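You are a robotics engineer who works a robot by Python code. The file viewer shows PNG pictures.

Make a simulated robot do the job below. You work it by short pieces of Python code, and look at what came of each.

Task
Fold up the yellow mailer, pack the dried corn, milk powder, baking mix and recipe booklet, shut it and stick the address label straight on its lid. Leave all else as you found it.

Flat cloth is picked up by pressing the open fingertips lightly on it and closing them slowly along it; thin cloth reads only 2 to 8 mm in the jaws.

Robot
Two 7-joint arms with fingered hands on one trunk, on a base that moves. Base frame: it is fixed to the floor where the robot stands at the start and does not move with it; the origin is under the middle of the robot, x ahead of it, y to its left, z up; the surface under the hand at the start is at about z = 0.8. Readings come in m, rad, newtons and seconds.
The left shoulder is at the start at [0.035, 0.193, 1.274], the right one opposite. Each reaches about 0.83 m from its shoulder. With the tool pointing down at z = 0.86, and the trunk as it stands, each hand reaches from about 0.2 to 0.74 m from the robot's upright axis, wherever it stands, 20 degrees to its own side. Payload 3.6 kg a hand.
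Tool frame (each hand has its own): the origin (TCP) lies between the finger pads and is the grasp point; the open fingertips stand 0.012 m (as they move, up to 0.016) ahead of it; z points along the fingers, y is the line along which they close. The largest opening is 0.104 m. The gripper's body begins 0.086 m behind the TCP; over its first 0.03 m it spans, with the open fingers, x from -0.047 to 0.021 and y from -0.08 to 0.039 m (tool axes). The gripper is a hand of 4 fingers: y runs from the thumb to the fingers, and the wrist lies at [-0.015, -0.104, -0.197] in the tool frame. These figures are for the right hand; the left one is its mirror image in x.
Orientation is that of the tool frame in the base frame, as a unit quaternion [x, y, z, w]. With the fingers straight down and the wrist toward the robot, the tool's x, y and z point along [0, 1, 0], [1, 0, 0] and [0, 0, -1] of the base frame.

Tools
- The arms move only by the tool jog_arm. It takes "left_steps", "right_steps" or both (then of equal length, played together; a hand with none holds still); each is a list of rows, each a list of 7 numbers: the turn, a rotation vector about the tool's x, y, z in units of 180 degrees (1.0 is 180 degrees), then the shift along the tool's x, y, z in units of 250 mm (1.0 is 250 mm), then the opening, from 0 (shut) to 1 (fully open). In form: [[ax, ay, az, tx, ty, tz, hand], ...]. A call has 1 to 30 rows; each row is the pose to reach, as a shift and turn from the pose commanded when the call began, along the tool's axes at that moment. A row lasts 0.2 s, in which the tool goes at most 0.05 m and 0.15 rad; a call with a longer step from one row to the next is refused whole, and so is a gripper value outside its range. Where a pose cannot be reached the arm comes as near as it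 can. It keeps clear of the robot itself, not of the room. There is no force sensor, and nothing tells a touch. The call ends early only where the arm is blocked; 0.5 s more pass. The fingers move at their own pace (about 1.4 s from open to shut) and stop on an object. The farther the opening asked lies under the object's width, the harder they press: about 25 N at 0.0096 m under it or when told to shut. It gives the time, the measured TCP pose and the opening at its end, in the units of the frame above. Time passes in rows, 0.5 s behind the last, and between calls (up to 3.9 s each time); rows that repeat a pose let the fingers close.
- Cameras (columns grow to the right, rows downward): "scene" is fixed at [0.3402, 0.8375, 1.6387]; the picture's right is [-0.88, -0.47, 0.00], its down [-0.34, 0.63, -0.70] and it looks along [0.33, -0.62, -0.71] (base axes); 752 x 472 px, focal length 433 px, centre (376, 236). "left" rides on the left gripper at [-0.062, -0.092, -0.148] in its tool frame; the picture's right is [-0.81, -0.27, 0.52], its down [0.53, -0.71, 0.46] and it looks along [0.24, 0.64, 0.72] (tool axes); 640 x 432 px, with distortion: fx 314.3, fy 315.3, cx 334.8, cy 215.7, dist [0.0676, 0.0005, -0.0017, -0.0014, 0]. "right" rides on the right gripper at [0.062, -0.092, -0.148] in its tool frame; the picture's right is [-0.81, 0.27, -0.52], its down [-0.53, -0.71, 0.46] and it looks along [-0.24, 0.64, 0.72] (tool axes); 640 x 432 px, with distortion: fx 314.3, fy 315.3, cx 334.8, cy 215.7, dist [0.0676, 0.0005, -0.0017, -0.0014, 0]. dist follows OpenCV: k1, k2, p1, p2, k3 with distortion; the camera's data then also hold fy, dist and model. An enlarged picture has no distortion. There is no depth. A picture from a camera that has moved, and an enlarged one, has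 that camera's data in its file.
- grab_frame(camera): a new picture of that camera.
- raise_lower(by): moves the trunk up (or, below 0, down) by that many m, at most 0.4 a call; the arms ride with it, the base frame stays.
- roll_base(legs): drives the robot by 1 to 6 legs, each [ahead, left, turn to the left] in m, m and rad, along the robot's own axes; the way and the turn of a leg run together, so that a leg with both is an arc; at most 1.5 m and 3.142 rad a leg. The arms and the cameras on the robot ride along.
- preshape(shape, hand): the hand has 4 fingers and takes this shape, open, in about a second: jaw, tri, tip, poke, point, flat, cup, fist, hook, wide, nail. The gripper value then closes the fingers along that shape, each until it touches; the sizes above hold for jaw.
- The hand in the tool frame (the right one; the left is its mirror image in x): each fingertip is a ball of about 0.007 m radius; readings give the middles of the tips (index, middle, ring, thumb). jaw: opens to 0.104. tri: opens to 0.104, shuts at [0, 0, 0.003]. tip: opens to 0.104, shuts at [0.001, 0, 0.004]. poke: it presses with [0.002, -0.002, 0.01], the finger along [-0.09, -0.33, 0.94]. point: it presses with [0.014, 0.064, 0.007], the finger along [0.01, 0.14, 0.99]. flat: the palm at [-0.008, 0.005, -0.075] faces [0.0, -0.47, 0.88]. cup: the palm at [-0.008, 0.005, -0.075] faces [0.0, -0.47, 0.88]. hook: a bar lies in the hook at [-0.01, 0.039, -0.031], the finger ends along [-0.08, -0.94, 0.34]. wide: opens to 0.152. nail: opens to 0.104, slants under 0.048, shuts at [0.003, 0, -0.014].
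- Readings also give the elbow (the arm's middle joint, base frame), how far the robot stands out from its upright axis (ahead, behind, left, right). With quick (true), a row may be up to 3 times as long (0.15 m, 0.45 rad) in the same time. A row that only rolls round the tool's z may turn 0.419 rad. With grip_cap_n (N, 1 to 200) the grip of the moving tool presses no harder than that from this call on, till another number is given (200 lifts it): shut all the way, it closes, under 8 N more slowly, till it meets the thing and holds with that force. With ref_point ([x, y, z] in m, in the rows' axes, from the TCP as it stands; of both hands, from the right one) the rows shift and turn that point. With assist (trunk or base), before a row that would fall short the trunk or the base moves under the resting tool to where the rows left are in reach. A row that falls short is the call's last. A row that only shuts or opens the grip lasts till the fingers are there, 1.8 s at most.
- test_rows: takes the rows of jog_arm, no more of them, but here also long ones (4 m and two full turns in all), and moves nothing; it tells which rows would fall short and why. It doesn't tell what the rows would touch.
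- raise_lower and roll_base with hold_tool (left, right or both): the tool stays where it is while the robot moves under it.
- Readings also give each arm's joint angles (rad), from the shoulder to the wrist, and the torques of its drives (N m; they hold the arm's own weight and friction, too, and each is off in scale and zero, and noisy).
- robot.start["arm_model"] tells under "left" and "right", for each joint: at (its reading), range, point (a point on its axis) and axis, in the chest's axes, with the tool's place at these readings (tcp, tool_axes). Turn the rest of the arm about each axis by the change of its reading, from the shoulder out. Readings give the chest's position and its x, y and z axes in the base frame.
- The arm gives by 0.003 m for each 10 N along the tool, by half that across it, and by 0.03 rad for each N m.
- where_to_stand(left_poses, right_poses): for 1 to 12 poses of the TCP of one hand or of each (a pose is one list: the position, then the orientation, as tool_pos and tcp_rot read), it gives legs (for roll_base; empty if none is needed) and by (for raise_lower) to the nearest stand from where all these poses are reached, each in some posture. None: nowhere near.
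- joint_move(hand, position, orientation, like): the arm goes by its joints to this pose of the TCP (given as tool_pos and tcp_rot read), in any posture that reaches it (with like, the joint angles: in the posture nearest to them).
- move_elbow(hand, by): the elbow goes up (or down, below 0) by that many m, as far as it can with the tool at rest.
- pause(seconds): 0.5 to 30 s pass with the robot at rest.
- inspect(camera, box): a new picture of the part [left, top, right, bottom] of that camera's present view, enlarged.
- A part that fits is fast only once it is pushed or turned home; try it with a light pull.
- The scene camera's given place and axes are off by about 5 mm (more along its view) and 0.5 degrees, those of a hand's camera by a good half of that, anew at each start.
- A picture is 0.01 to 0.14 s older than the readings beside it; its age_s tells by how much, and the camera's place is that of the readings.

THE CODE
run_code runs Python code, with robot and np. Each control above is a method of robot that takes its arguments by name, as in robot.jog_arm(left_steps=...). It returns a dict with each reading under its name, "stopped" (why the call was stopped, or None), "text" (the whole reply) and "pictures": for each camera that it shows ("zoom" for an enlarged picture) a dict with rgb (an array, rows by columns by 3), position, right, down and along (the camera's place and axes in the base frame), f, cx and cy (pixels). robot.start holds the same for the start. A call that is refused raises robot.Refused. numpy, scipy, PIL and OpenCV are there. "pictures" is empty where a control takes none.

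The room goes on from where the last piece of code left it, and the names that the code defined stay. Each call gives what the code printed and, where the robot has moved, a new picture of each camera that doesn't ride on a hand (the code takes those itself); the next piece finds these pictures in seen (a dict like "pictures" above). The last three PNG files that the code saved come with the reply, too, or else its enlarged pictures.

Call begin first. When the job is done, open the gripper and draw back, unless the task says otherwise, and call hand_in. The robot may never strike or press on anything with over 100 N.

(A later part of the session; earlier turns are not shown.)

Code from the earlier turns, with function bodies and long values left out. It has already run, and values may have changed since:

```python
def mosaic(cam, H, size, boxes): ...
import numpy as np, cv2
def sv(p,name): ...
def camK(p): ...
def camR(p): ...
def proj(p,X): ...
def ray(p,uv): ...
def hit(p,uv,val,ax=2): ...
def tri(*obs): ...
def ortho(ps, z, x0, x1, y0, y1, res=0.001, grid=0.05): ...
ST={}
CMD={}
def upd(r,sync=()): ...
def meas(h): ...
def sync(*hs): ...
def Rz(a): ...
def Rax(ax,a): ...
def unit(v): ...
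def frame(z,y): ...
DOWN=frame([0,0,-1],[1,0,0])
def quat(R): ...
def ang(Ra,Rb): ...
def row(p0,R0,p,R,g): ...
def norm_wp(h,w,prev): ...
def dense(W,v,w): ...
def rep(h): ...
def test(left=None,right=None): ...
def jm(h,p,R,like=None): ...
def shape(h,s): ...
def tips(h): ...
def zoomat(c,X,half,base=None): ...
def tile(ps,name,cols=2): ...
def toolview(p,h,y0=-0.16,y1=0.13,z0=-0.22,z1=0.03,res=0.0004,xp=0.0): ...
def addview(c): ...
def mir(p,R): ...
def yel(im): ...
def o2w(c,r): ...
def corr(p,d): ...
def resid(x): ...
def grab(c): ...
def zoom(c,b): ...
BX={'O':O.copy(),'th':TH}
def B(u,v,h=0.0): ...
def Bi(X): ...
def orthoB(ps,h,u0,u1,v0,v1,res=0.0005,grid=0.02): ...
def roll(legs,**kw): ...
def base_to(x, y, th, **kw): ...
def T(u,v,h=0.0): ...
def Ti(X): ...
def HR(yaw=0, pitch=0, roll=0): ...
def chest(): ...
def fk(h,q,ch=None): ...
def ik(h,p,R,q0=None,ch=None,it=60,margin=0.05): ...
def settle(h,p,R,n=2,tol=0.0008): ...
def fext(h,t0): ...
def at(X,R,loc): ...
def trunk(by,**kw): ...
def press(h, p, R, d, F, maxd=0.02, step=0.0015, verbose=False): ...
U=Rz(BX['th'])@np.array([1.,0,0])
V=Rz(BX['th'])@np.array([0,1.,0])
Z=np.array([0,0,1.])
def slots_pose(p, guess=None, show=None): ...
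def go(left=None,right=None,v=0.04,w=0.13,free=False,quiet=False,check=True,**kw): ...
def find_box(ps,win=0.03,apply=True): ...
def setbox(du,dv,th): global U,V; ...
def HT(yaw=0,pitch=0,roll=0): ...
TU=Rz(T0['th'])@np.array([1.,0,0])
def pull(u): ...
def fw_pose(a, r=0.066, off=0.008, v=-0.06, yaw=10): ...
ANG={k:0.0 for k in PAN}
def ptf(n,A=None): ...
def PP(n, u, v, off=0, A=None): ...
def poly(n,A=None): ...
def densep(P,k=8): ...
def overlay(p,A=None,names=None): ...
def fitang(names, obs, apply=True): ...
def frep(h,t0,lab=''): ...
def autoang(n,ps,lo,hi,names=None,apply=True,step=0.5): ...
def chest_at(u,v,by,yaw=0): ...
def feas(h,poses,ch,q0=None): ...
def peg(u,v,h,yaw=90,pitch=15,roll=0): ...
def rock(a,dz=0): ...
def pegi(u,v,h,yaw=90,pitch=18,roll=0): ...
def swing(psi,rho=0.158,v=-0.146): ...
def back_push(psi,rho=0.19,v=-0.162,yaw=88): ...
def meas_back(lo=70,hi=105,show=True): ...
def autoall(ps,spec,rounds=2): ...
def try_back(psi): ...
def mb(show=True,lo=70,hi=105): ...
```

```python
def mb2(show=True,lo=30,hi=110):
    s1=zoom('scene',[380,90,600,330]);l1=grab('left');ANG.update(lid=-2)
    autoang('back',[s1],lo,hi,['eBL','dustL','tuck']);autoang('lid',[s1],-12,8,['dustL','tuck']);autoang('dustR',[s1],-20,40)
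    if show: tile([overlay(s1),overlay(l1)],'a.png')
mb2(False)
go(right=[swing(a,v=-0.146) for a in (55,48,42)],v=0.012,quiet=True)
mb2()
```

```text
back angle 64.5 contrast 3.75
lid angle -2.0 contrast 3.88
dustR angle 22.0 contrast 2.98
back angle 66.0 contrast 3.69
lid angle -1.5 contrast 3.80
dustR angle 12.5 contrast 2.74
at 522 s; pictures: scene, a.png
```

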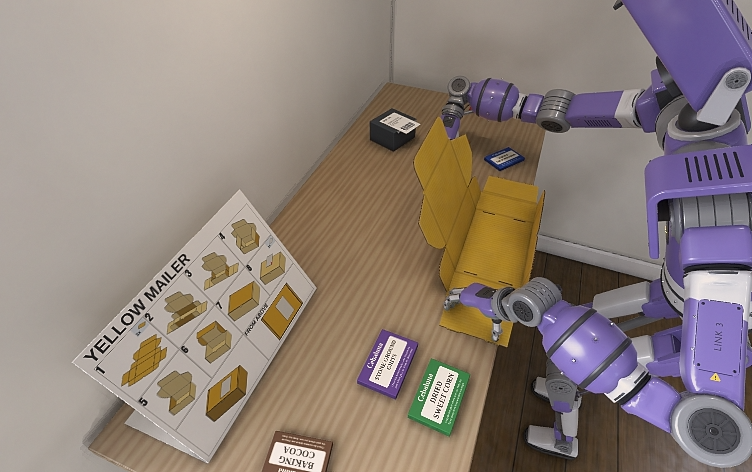

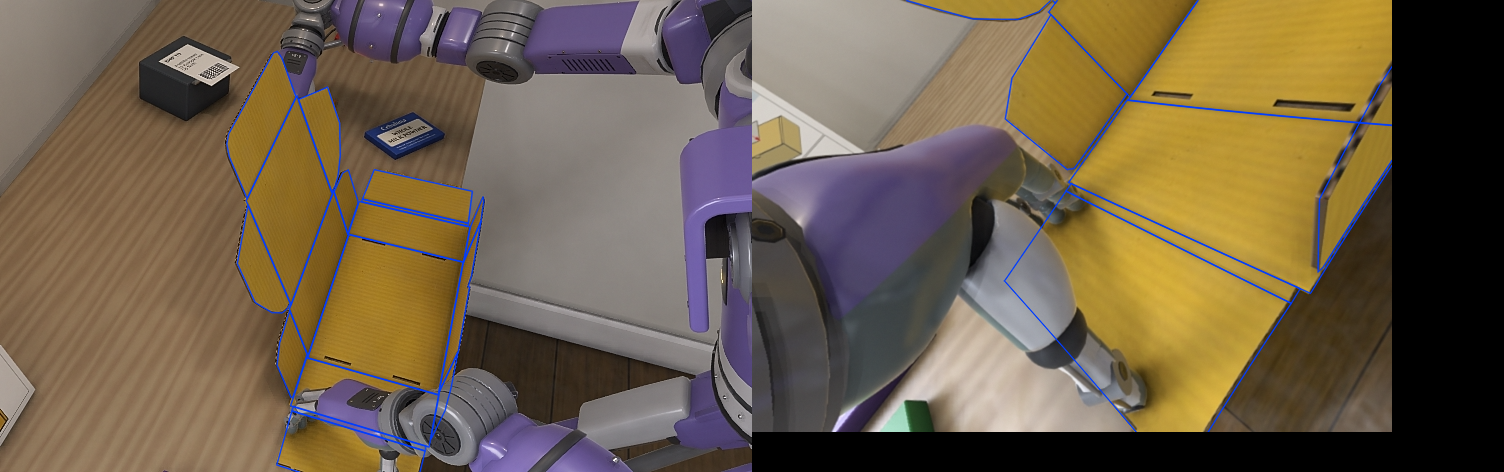

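```python
def swing2(psi,rho=0.16,v=-0.150):
    A=np.radians(psi);return pegi(0.0815+rho*np.cos(A),v,rho*np.sin(A),np.interp(psi,[45,80],[90,104]),12)
def try_back(psi,start=55):
    go(right=[swing2(a) for a in list(np.arange(start,psi,10))+[psi,psi]],v=0.012,quiet=True)
    go(right=[swing2(a,v=-0.153) for a in np.linspace(psi-5,72,5)],v=0.008,quiet=True)
try_back(100);mb2(lo=60)
```

```text
back angle 82.0 contrast 2.72
lid angle -2.0 contrast 2.79
dustR angle 14.0 contrast 3.31
at 534 s; pictures: scene, a.png
```

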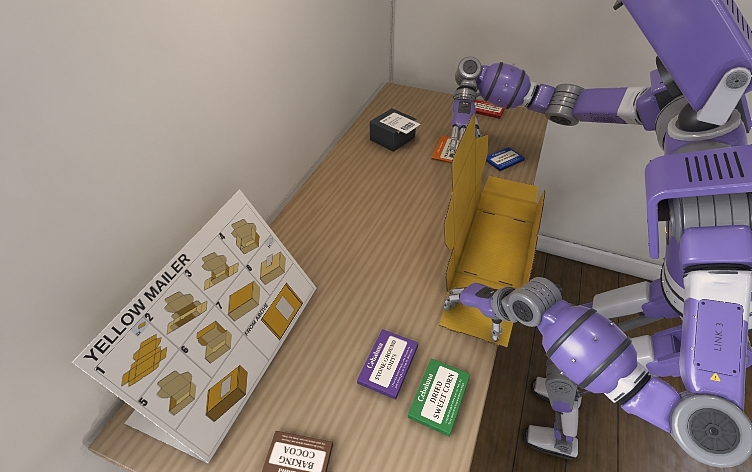

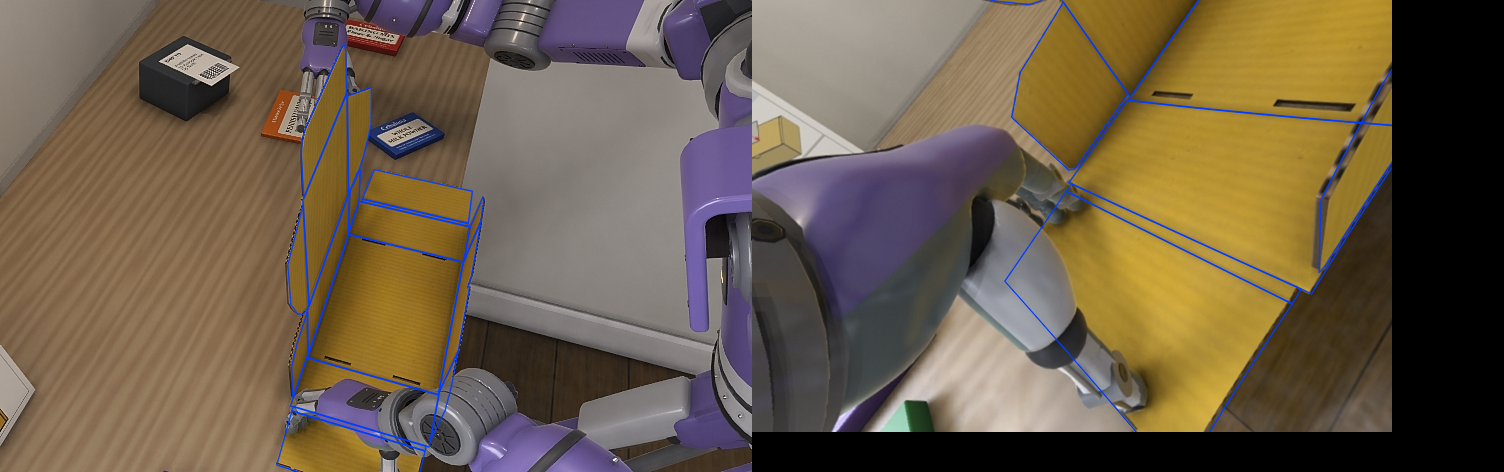

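```python
def try_back(psi,start=75):
    go(right=[swing2(a) for a in list(np.arange(start,psi,10))+[psi,psi]],v=0.012,quiet=True)
    s1=zoom('scene',[420,90,630,330]);ANG['lid']=5;ANG['back']=psi-5
    autoang('back',[s1],psi-18,psi+3,['eBL']);autoang('lid',[s1],-5,25,['dustL','tuck']);pk=overlay(s1)
    go(right=[swing2(a,v=-0.153) for a in np.linspace(psi-5,72,7)],v=0.008,quiet=True)
    sv(pk,'b.png')
try_back(125);mb2(lo=60)
```

```text
back angle 118.0 contrast 2.04
lid angle 7.5 contrast 5.27
back angle 93.0 contrast 2.09
lid angle -2.5 contrast 1.75
dustR angle 14.5 contrast 2.63
at 548 s; pictures: scene, b.png, a.png
```

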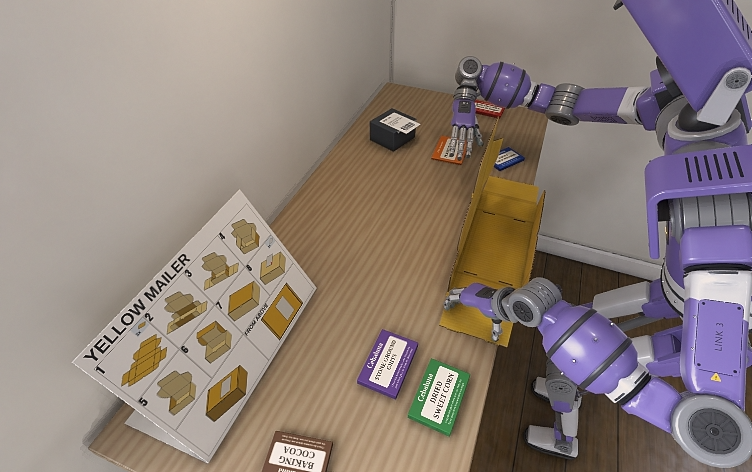

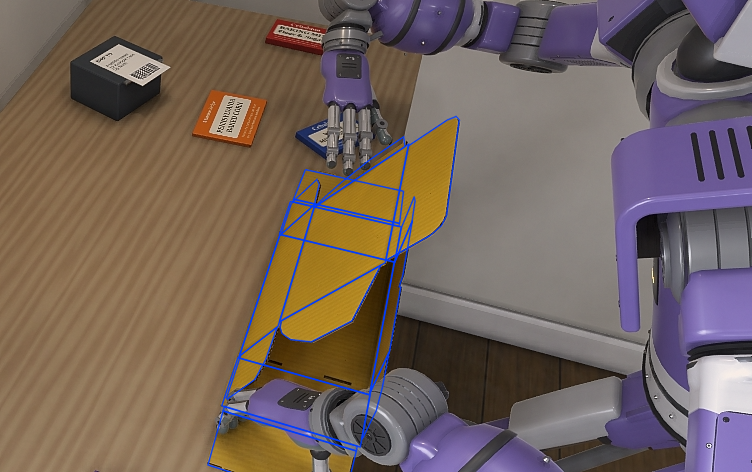

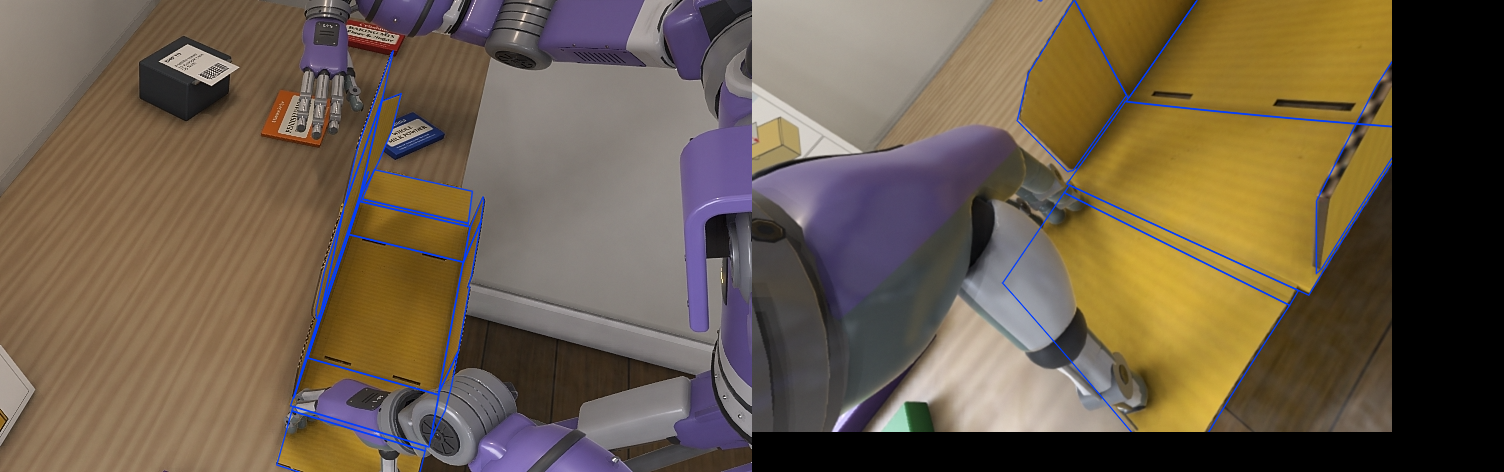

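```python
FT={'right':np.array([[0.0125,0.096,-0.0235],[-0.0112,0.1055,-0.0195],[-0.0324,0.096,-0.022]])}
FT['left']=FT['right']*[-1,1,1]
def ear_pose(h,fb,e,r=0.055,hh=0.045,yaw=90,pitch=14,gap=0.0):
    # fb=+1 back ear, -1 front ear; the nearest fingertip touches the ear's outer face at radius r
    s=1 if h=='left' else -1;E=np.radians(e)
    hinge=np.array([0.0817*fb,0.123*s,0]);d=np.array([-fb*np.sin(E),s*np.cos(E),0]);n=np.array([fb*np.cos(E),s*np.sin(E),0])
    R=HR(-s*yaw,pitch);tp=FT[h]@(Rz(-BX['th'])@R).T
    dist=tp@n;wt=np.exp(-(dist-dist.min())/0.003);wt/=wt.sum()
    o=hinge+(r-wt@(tp@d))*d+(0.0085+gap-dist.min())*n;o[2]=hh-tp[1,2]
    return B(*o),R
def eb(e,**k): return ear_pose('right',1,e,yaw=np.interp(e,[0,60,120],[95,90,75]),**k)
start=[swing2(72,v=-0.235),pegi(0.13,-0.24,0.06,95,14),eb(0,gap=0.015)]
test(right=start+[eb(e) for e in range(0,121,15)])
go(right=start,v=0.02,free=True)
go(right=[eb(e) for e in (0,10,20,30,45,60,75,90)],v=0.01,quiet=True)
ANG['eBR']=90
s1=zoom('scene',[440,130,580,260]);tile([overlay(s1),overlay(grab('left'))],'a.png')
```

```text
every row is in reach
right fingertips at the last pose, as now bent (base frame): [[0.447, -0.112, 0.848], [0.471, -0.103, 0.845], [0.49, -0.116, 0.848], [0.412, -0.15, 0.86]]
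right p [ 0.5897 -0.2531  0.8015] err mm [ 1.2 -0.2  0.9] deg 0.2 w 0.0959 q [ 1.16  0.71 -0.51  1.08  1.74 -1.62 -1.65] tq [12.4  7.9  4.9  3.2  1.  -0.   0. ]
at 561 s; pictures: scene, a.png
```

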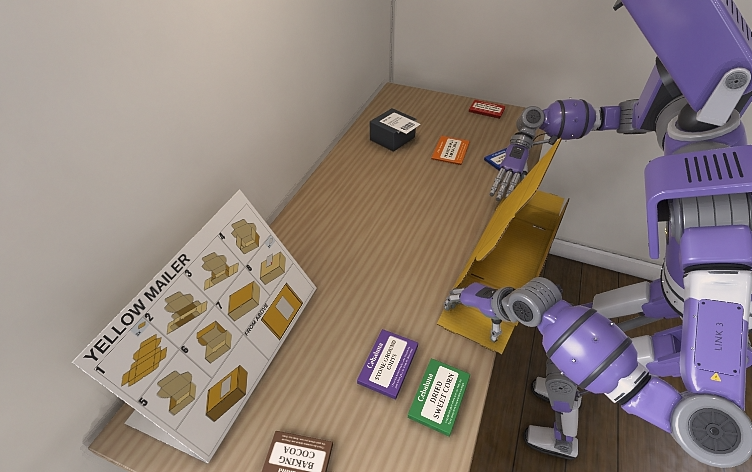

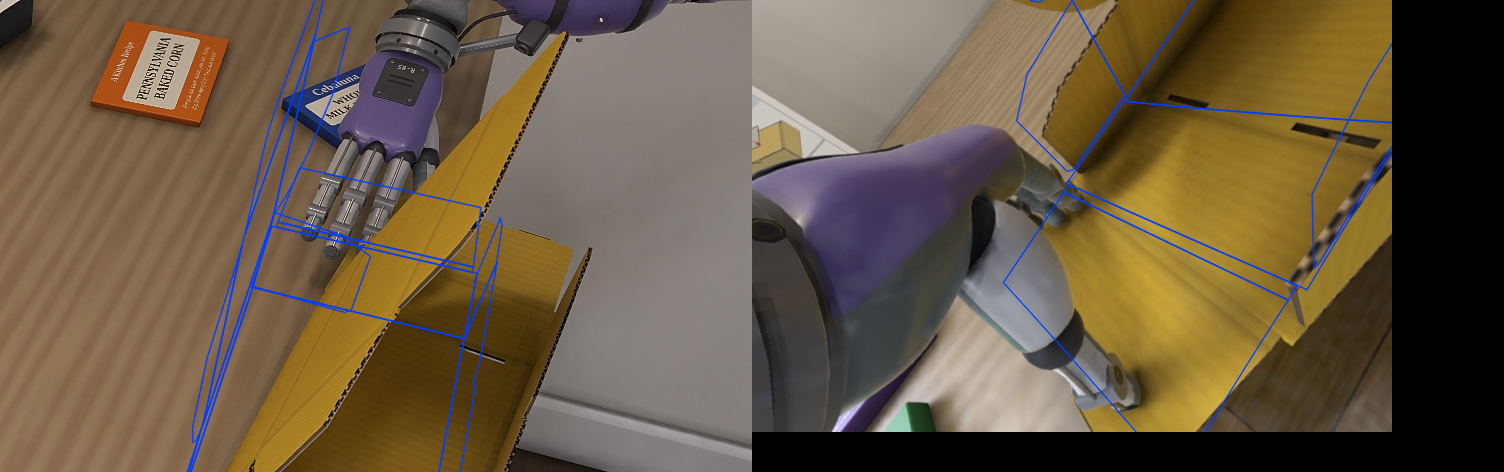

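```python
rep('left');print(Bi(tips('left')),Bi(tips('right')))
s0=zoom('scene',[420,130,620,340])
p,R=CMD['right'];go(right=[(p+U*0.03-V*0.04,R),(p+U*0.03-V*0.14+Z*0.03,R)],v=0.015,free=True)
s1=zoom('scene',[400,110,620,360]);l1=grab('left')
tile([s0,s1,orthoB(s1,0.002,-0.2,0.14,-0.34,0.34,0.001),orthoB(l1,0.002,-0.2,0.14,-0.34,0.34,0.001)],'a.png')
```

```text
left p [0.4051 0.2455 0.8121] err mm [ 0.5  0.2 13.1] deg 2.4 w 0.0941 q [ 0.05  0.96  0.1   2.3   0.88 -0.98  0.01] tq [-4.8  5.2 -3.6 -1.2  0.2 -1.7  0.3]
[[ 0.0536  0.2187  0.0106]
 [ 0.0617  0.235   0.0106]
 [ 0.0718  0.2479  0.0146]
 [-0.0424  0.286   0.0082]] [[ 0.0055 -0.1435  0.0478]
 [ 0.0309 -0.1351  0.049 ]
 [ 0.05   -0.1476  0.0506]
 [-0.0313 -0.1822  0.0614]]
right p [ 0.511  -0.3669  0.8304] err mm [-0.8 -0.5 -0.2] deg 0.6 w 0.0003 q [ 0.64  1.09 -0.16  1.41  1.99 -1.49 -1.59] tq [ 7.8 14.4  6.1  2.4  0.8  0.   0.1]
at 568 s; pictures: scene, a.png
```

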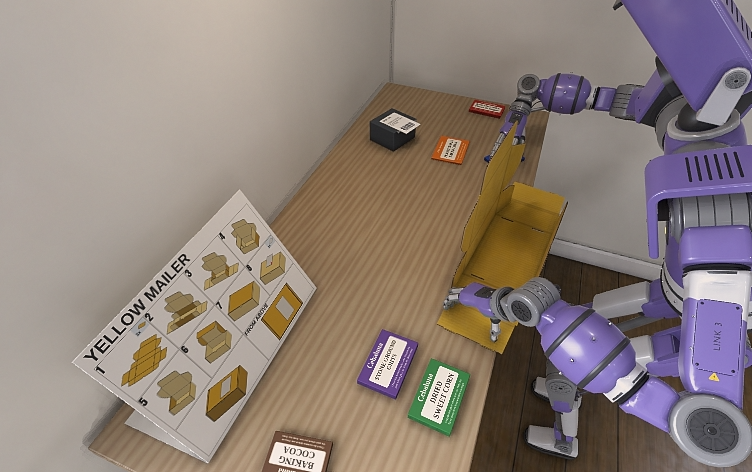

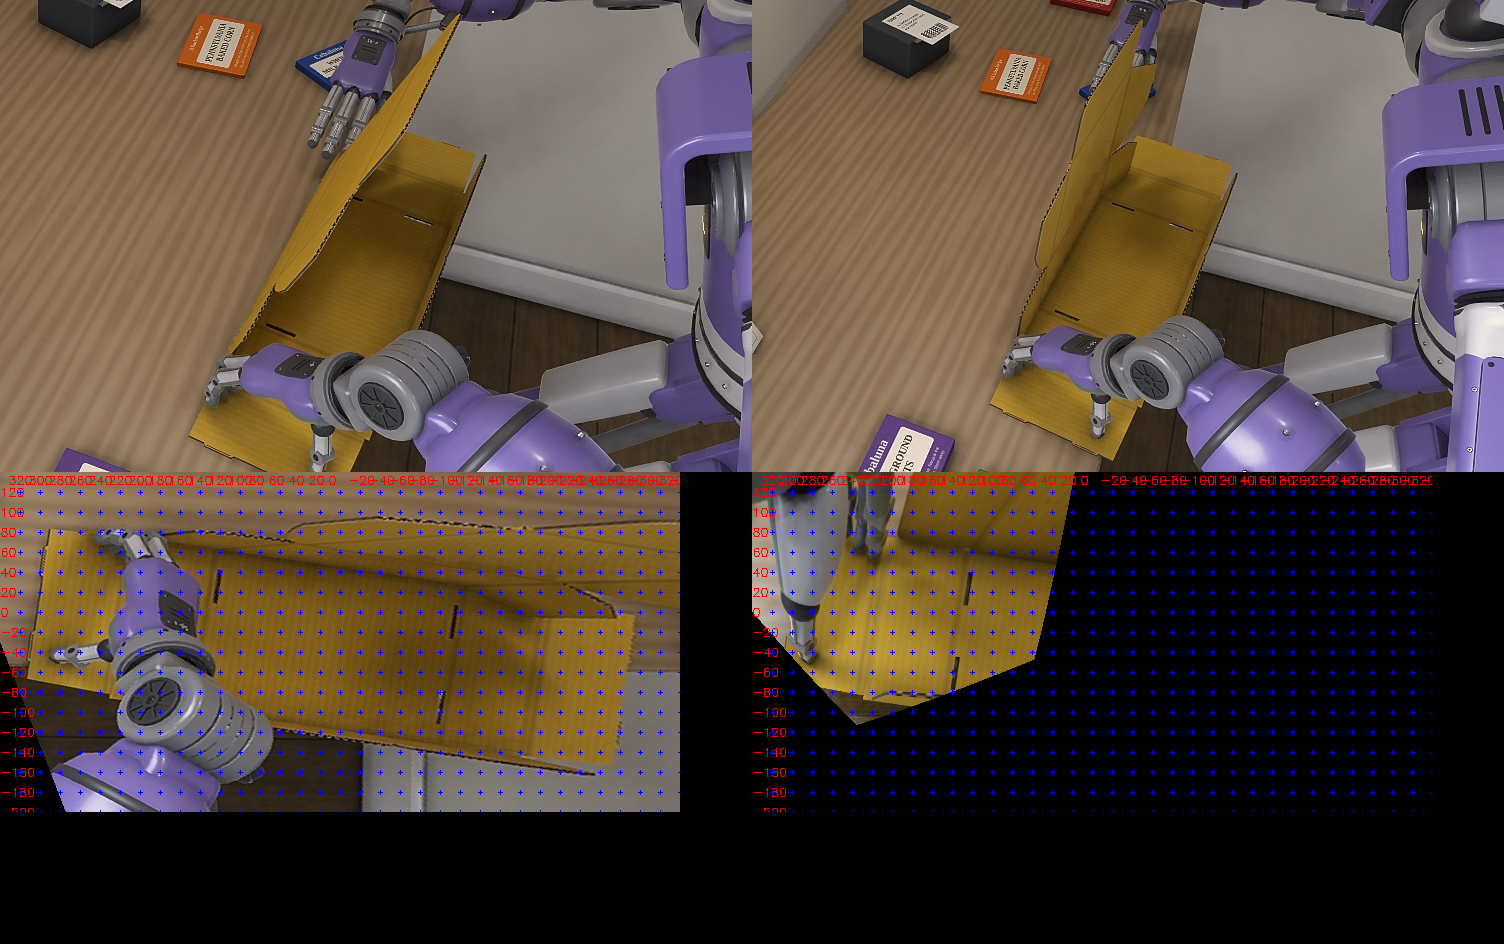

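```python
BXold={'O':BX['O'].copy(),'th':BX['th']}
setbox(-0.037,-0.003,-8.3);find_box(s1)
def fw_push(frame,gap,v=-0.10,hh=0.012,yaw=75,pitch=8):
    O,th=frame;R=Rz(th+yaw)@Rax([0,1,0],-pitch)@DOWN;X=O+Rz(th)@np.array([-0.082-0.0085-gap,v,hh]);return at(X,R,FT['right'][2]),R
cur=(BX['O'].copy(),BX['th']);tgt=(BXold['O']+TU*0.002,BXold['th'])
p,R=fw_push(cur,0.02)
path=[(CMD['right'][0]+Z*0.08,CMD['right'][1]),(p+Z*0.1-V*0.16,R),(p-V*0.05,R),(p,R),fw_push(cur,0),fw_push(tgt,0)]
test(right=path)
```

```text
-> table frame [-200.9   -2.6    0. ] -7.82
box: n 3 shift mm [ 0.9 14.6] turn -0.21 res 1.1 -> table frame [-198.    11.7    0. ] -8.03
right hand would fall short: row 4, 5 (row 4: joint 4 at its end (1 is at the shoulder); short by 0.026 m and 0.0 rad; another posture of the arm reaches the last pose; with assist the robot looks for a place from which the rows are in reach)
right fingertips at the last pose, as now bent (base frame): [[0.311, -0.114, 0.809], [0.336, -0.105, 0.808], [0.355, -0.117, 0.811], [0.277, -0.149, 0.829]]
at 570 s; pictures: scene
```

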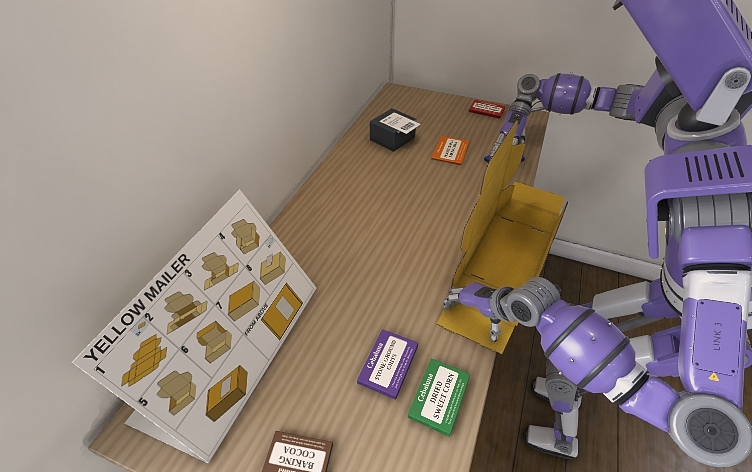

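```python
go(right=[(CMD['right'][0]+Z*0.08,CMD['right'][1])],free=True,quiet=True)
cl=CMD['left'];r=upd(robot.roll_base(legs=[[-0.07,0,0]],hold_tool='left'),('right',));print(r['stopped'],Ti(np.r_[ST['robot x, y, heading'][:2],0.8]));rep('left')
find_box(zoom('scene',[400,110,620,360]))
cur=(BX['O'].copy(),BX['th']);p,R=fw_push(cur,0.02)
go(right=[(p+Z*0.1-V*0.16,R),(p-V*0.14,R),(p,R)],v=0.025,free=True)
go(right=[fw_push(cur,0),fw_push(tgt,0)],v=0.005)
BX.update(O=tgt[0].copy(),th=tgt[1]);setbox(0,0,0)
s1=zoom('scene',[400,110,620,360]);l1=grab('left');find_box([s1,l1])
tile([overlay(s1),overlay(l1)],'a.png')
```

```text
None [-0.6027 -0.0014  0.    ]
left p [0.406  0.2457 0.8126] err mm [ 1.4  0.4 13.6] deg 1.9 w 0.0937 q [ 0.44  0.91 -0.13  2.08  0.91 -1.07 -0.04] tq [-4.3  6.3 -4.7 -0.8  0.4 -2.3  0.2]
box: n 3 shift mm [-0. -0.] turn 0.08 res 0.9 -> table frame [-198.1   11.6    0. ] -7.95
right p [ 0.2257 -0.1779  0.7771] err mm [-0.7 -0.7  0.2] deg 0.2 w 0.0003 q [-0.28  0.47  0.14  2.48  1.06 -1.2  -0.97] tq [-2.3  5.   2.1  5.7  0.8  0.6  0. ]
right p [ 0.312  -0.2047  0.7756] err mm [ 0.8 -0.5 -1.3] deg 0.2 w 0.0003 q [ 0.1   0.61  0.1   2.21  1.28 -1.36 -1.05] tq [2.4 7.  3.4 5.1 0.6 0.6 0.1]
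-> table frame [-162.     0.7    0. ] 0.48
box: n 4 shift mm [ 0.7 14.8] turn -0.36 res 1.4 -> table frame [-161.4   15.5    0. ] 0.12
at 588 s; pictures: scene, a.png
```

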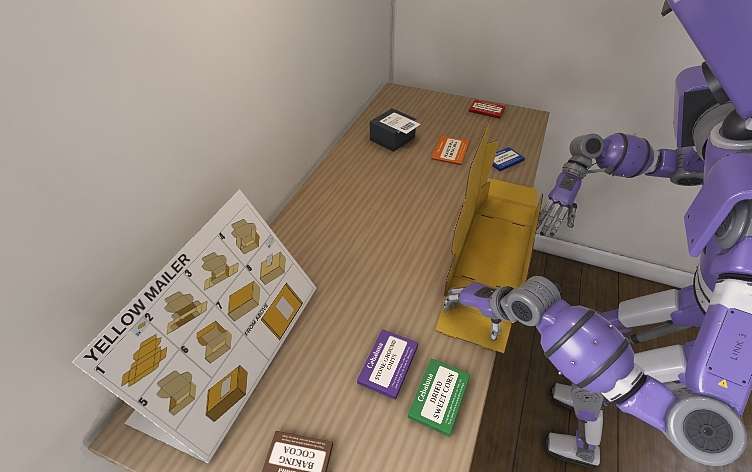

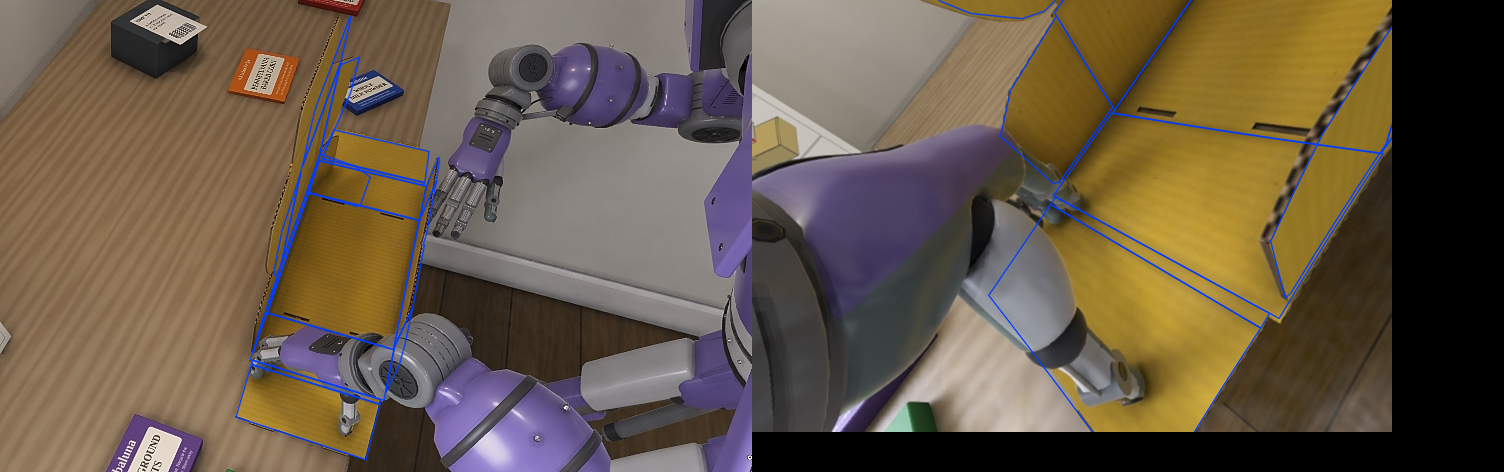

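```python
p,R=CMD['right'];go(right=[(p-U*0.025,R)],free=True,quiet=True,v=0.01)
p,R=CMD['left'];go(left=[(p+Z*0.02,R),(p+Z*0.05+V*0.01-U*0.01,R)],free=True,quiet=True,v=0.01)
RLf=HR(-88)
go(left=[(B(-0.005,0.25,0.07),HR(-75)),(B(-0.01,0.02,0.06),RLf),(B(-0.01,0.02,0.03),RLf)],free=True)
def hold(h,p,R,F=20):
    settle(h,p,R);return press(h,p,R,-Z,F,step=0.003,maxd=0.024)
hold('left',B(-0.01,0.02,0.02),RLf)
s1=zoom('scene',[420,110,620,360]);l1=grab('left');find_box([s1,l1])
ANG.update(eBR=10,lid=0)
autoang('back',[s1],75,100,['eBL','dustL','tuck']);autoang('eBR',[s1,l1],-5,50);autoang('front',[s1,l1],75,100,['front','eFL','eFR'])
tile([overlay(s1),overlay(l1)],'a.png')
```

```text
left p [0.4189 0.0253 0.8319] err mm [-0.3 -1.5  1.9] deg 0.3 w 0.1036 q [ 1.05  0.52 -0.71  1.88  1.2  -1.42 -0.65] tq [ 9.7  2.   6.6  4.2  0.5  0.4 -0. ]
left press s 0.0180 f [-0.7  4.  22.1] lag 10.4 tips [[-13.4, -38.8, 10.8], [4.0, -38.8, 10.1], [21.0, -38.2, 14.6], [-12.1, 79.3, 9.9]]
box: n 2 shift mm [1.1 1.8] turn -0.29 res 1.4 -> table frame [-160.2   17.3    0. ] -0.17
back angle 95.5 contrast 1.79
eBR angle 11.0 contrast 2.80
front angle 90.0 contrast 1.62
at 602 s; pictures: scene, a.png
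```

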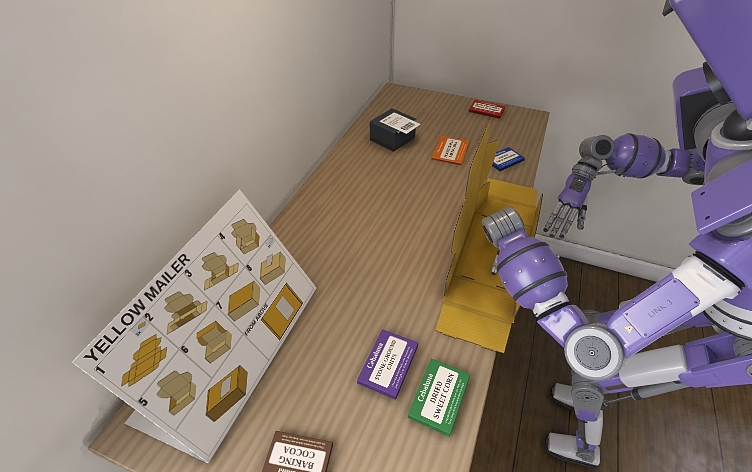

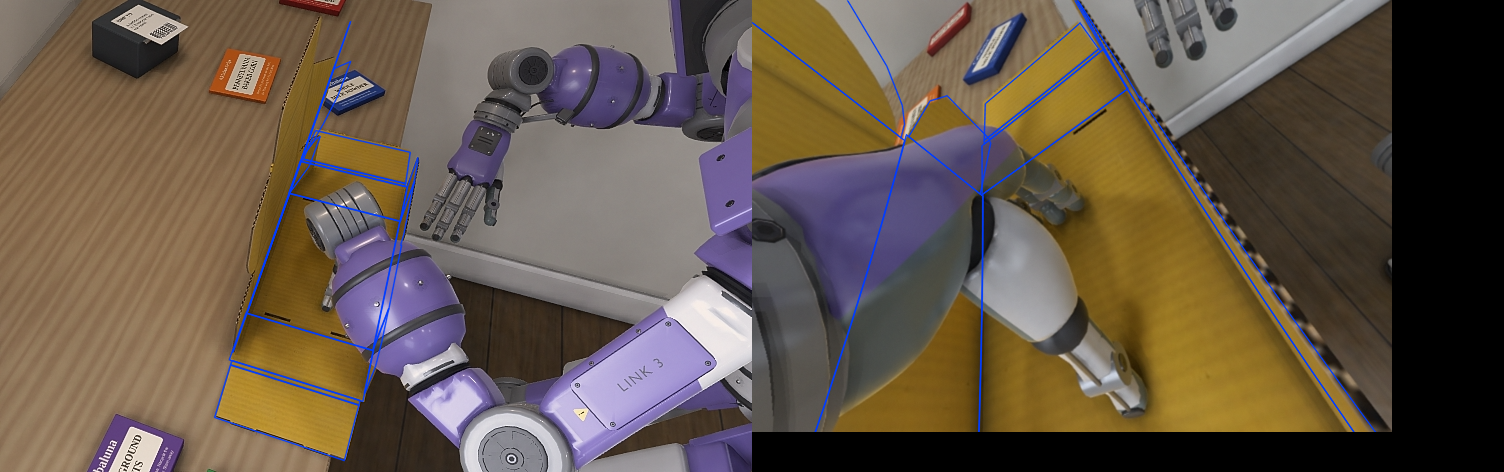

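```python
ANG.update(back=87.5,lid=-1,front=88,dustR=14)
def ef(e,**k): return ear_pose('right',-1,e,**{**dict(yaw=np.interp(e,[0,60,120],[88,90,100]),hh=0.016,pitch=8),**k})
p,R=ef(0,gap=0.012)
go(right=[(p,R)],v=0.02,free=True);t0=np.array(ST['right_joint torques'])
for e in (15,30,45,60):
    go(right=[ef(e-7.5),ef(e)],v=0.008,quiet=True);frep('right',t0,e)
ANG['eFR']=60
s1=zoom('scene',[470,150,610,270]);l1=grab('left')
tile([overlay(s1),overlay(l1),overlay(grab('right'))],'a.png')
```

```text
right p [ 0.3262 -0.2712  0.7819] err mm [-0.5  1.7 -0.1] deg 0.2 w 0.0003 q [ 0.18  0.76  0.16  2.    1.54 -1.5  -1.34] tq [ 3.9 10.   4.5  3.8  0.9  0.2  0. ]
15 F [-2.4  0.8 -1.4] err [-0.   1.4 -0.2] tips [[-120.0, -178.0, 17.0], [-150.0, -218.0, 36.0]]
30 F [-2.5 -0.3 -0.6] err [ 0.5 -0.9  0.4] tips [[-105.0, -177.0, 17.0], [-135.0, -217.0, 37.0]]
45 F [-1.6  0.3 -1.3] err [ 0.6 -0.6  0.2] tips [[-92.0, -172.0, 17.0], [-121.0, -212.0, 37.0]]
60 F [-2.   0.1 -2. ] err [-0.  -0.1 -0.5] tips [[-76.0, -164.0, 17.0], [-105.0, -204.0, 36.0]]
at 609 s; pictures: scene, a.png
```

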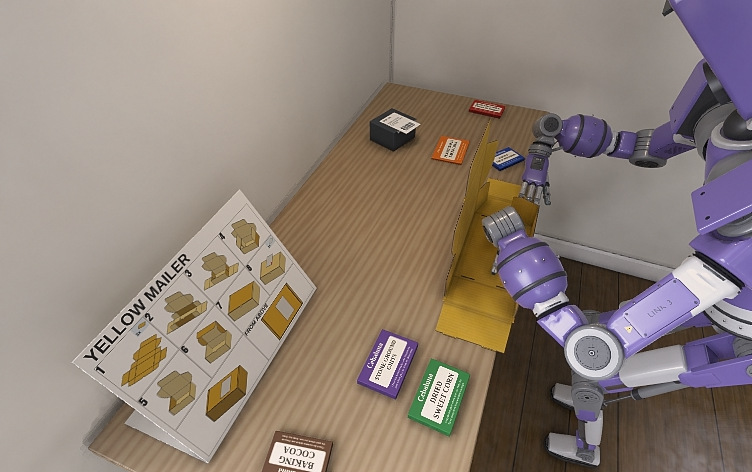

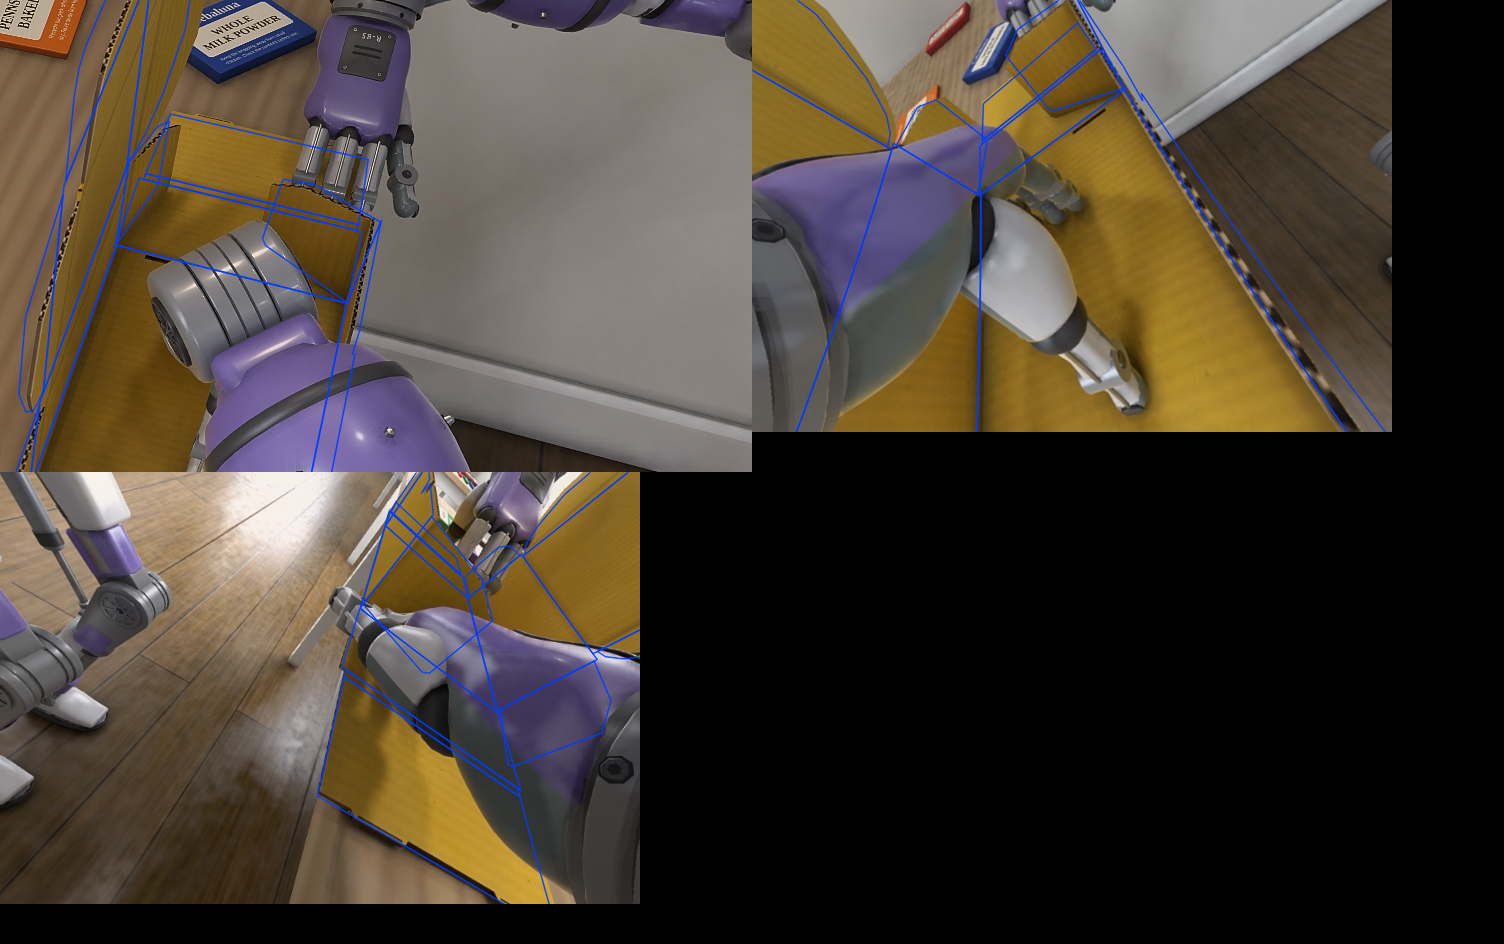

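```python
ANG['front']=91
for e in (75,90,105,116):
    go(right=[ef(e-7),ef(e)],v=0.008,quiet=True);frep('right',t0,e)
s1=zoom('scene',[470,150,610,270]);l1=grab('left');autoang('eFR',[s1,l1],100,130)
a1=overlay(l1,names=['eFR','front'])
go(right=[ef(e) for e in (108,100,90,80,70)],v=0.008,quiet=True)
s1=zoom('scene',[470,150,610,270]);l1=grab('left');autoang('eFR',[s1,l1],70,110)
tile([a1,overlay(s1,names=['eFR','front']),overlay(l1,names=['eFR','front'])],'a.png')
```

```text
75 F [-2.1 -0.6 -2.4] err [0.1 0.  1. ] tips [[-60.0, -157.0, 18.0], [-87.0, -199.0, 38.0]]
90 F [-0.7 -0.1 -3. ] err [ 0.1 -0.5  0.4] tips [[-50.0, -145.0, 18.0], [-75.0, -189.0, 37.0]]
105 F [-1.3 -0.7 -2. ] err [-0.4 -0.7 -1. ] tips [[-46.0, -131.0, 17.0], [-69.0, -176.0, 36.0]]
116 F [-1.2 -0.7 -0.8] err [-0.2 -0.4 -1.4] tips [[-43.0, -118.0, 16.0], [-65.0, -164.0, 35.0]]
eFR angle 123.5 contrast 1.41
eFR angle 81.5 contrast 1.72
at 616 s; pictures: scene, a.png
```

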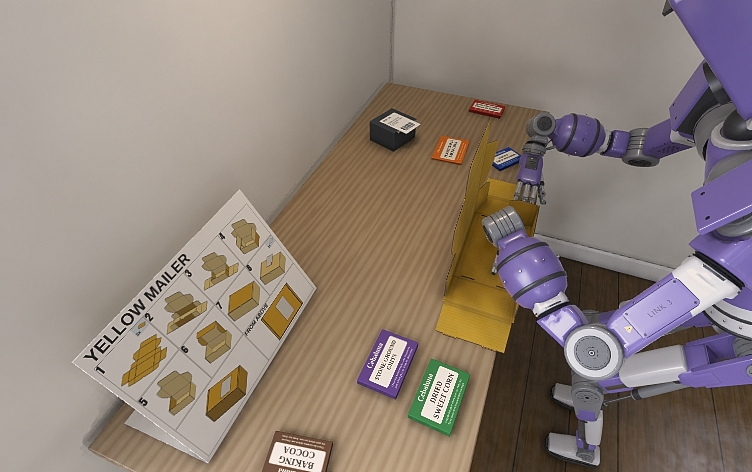

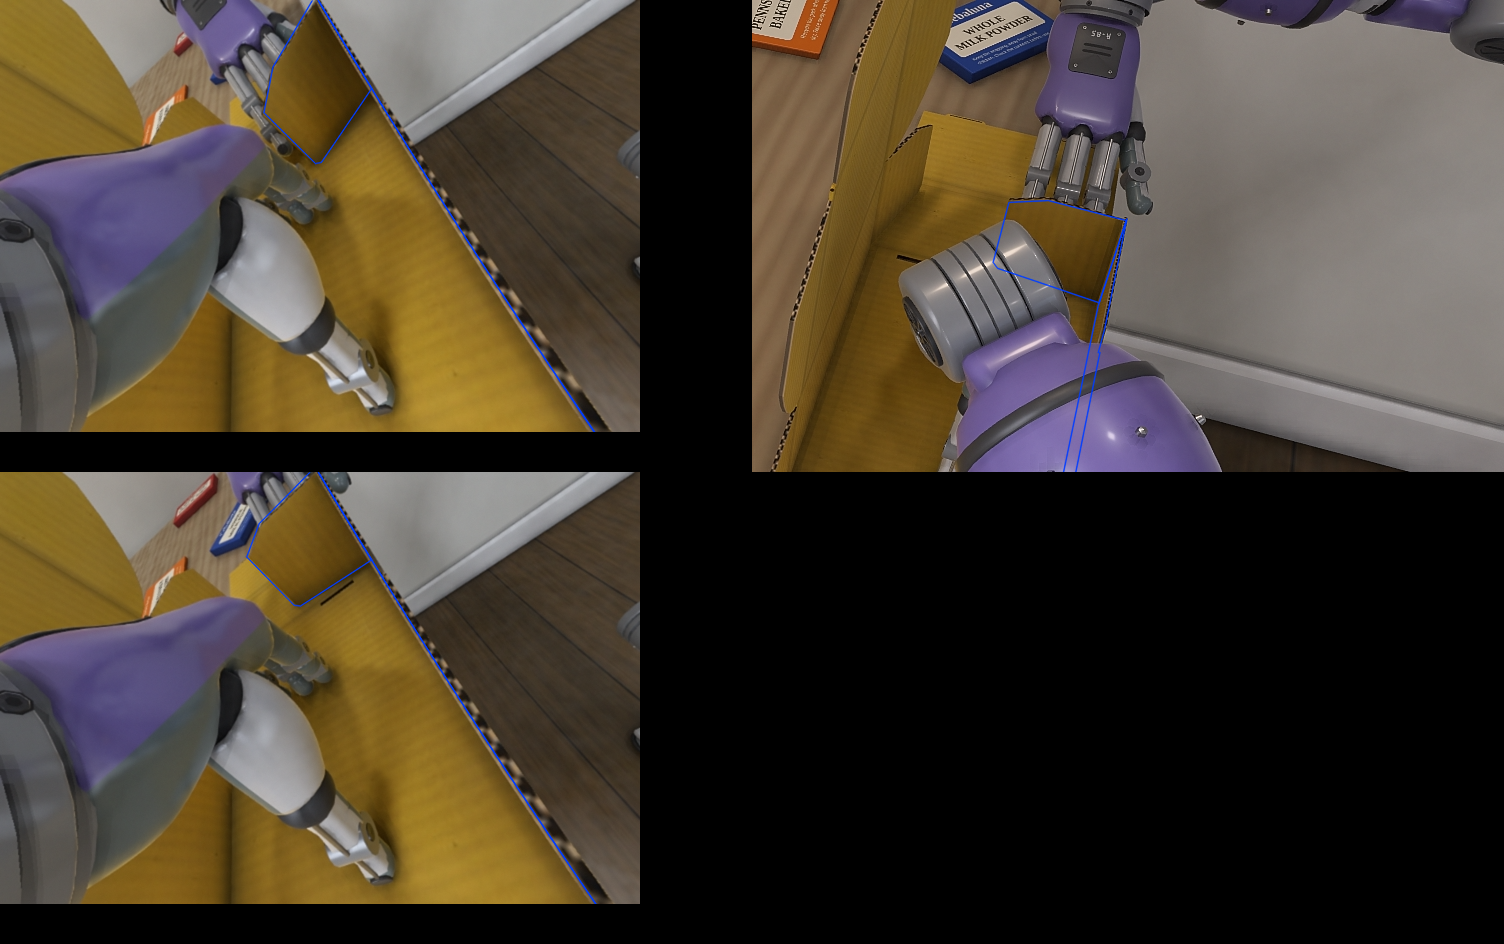

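```python
def ear_try(h,pose,name,emax,e0=75,box=[470,150,610,270]):
    o='left' if h=='right' else 'right'
    go(**{h:[pose(e) for e in list(np.arange(e0,emax,10))+[emax,emax]]},v=0.008,quiet=True)
    s1=zoom('scene',box);l1=grab(o);autoang(name,[s1,l1],emax-8,emax+18)
    a1=overlay(l1,names=[name])
    go(**{h:[pose(e) for e in np.linspace(emax-8,66,7)]},v=0.008,quiet=True)
    s1=zoom('scene',box);l1=grab(o);autoang(name,[s1,l1],70,115)
    tile([a1,overlay(s1,names=[name]),overlay(l1,names=[name])],'a.png')
ear_try('right',ef,'eFR',128)
```

```text
eFR angle 130.0 contrast 1.50
eFR angle 99.5 contrast 1.72
at 626 s; pictures: scene, a.png
```

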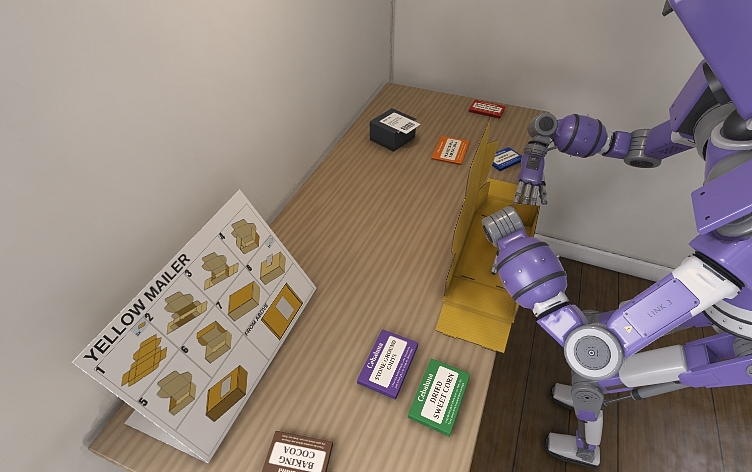

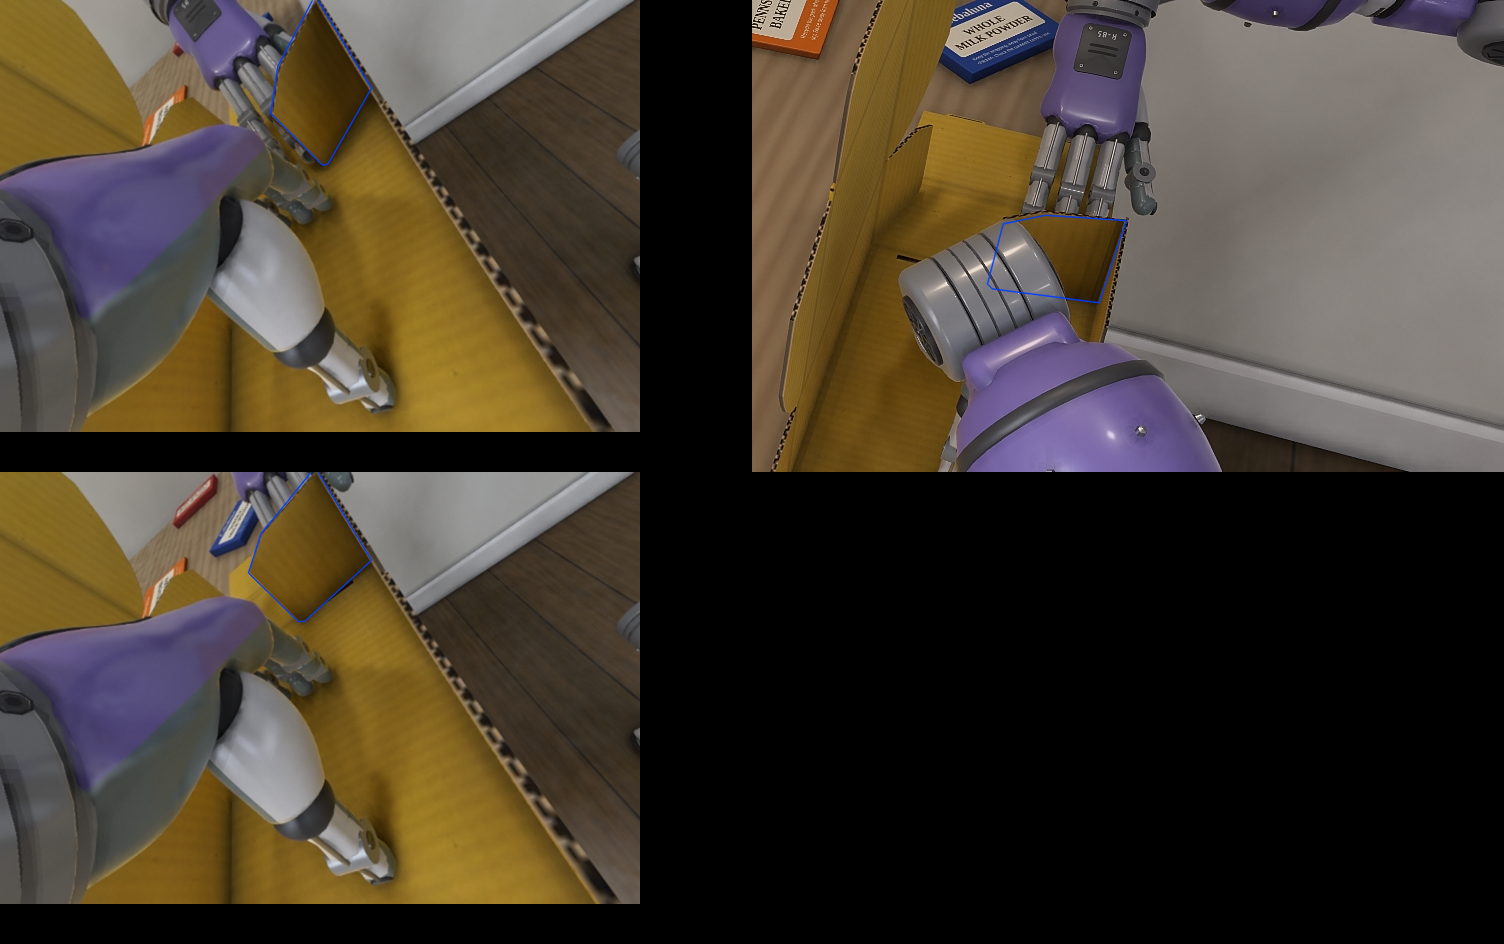

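```python
ANG['eFR']=97
def eb(e,**k): return ear_pose('right',1,e,**{**dict(yaw=np.interp(e,[0,60,120],[95,90,78]),hh=0.016,pitch=8),**k})
p,R=ef(66);p2,R2=eb(0,gap=0.012)
go(right=[(p-V*0.075+Z*0.03,R),(p2-V*0.065+Z*0.03,R2),(p2,R2)],v=0.025,free=True);t0=np.array(ST['right_joint torques'])
for e in (15,30,45,60):
    go(right=[eb(e-7.5),eb(e)],v=0.008,quiet=True);frep('right',t0,e)
ANG['eBR']=60
s1=zoom('scene',[450,130,610,270]);l1=grab('left')
tile([overlay(s1),overlay(l1)],'a.png')
```

```text
Traceback (most recent call last):
  File "code69", line 5, in <module>
    go(right=[(p-V*0.075+Z*0.03,R),(p2-V*0.065+Z*0.03,R2),(p2,R2)],v=0.025,free=True);t0=np.array(ST['right_joint torques'])
    ~~^^^^^^^^^^^^^^^^^^^^^^^^^^^^^^^^^^^^^^^^^^^^^^^^^^^^^^^^^^^^^^^^^^^^^^^^^^^^^^^
  File "code26", line 10, in go
    if 'fall short' in t: raise RuntimeError('NOT MOVED (%d rows): '%len(idx)+t.split('\n'+'left fingertips')[0].split('\nright fingertips')[0])
                          ^^^^^^^^^^^^^^^^^^^^^^^^^^^^^^^^^^^^^^^^^^^^^^^^^^^^^^^^^^^^^^^^^^^^^^^^^^^^^^^^^^^^^^^^^^^^^^^^^^^^^^^^^^^^^^^^^^^^^^
RuntimeError: NOT MOVED (15 rows): right hand would fall short: row 12 (row 12: the arm is stretched; short by 0.006 m and 0.0 rad; another posture of the arm reaches the last pose; with assist the robot looks for a place from which the rows are in reach)
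at 629 s; pictures: scene
```

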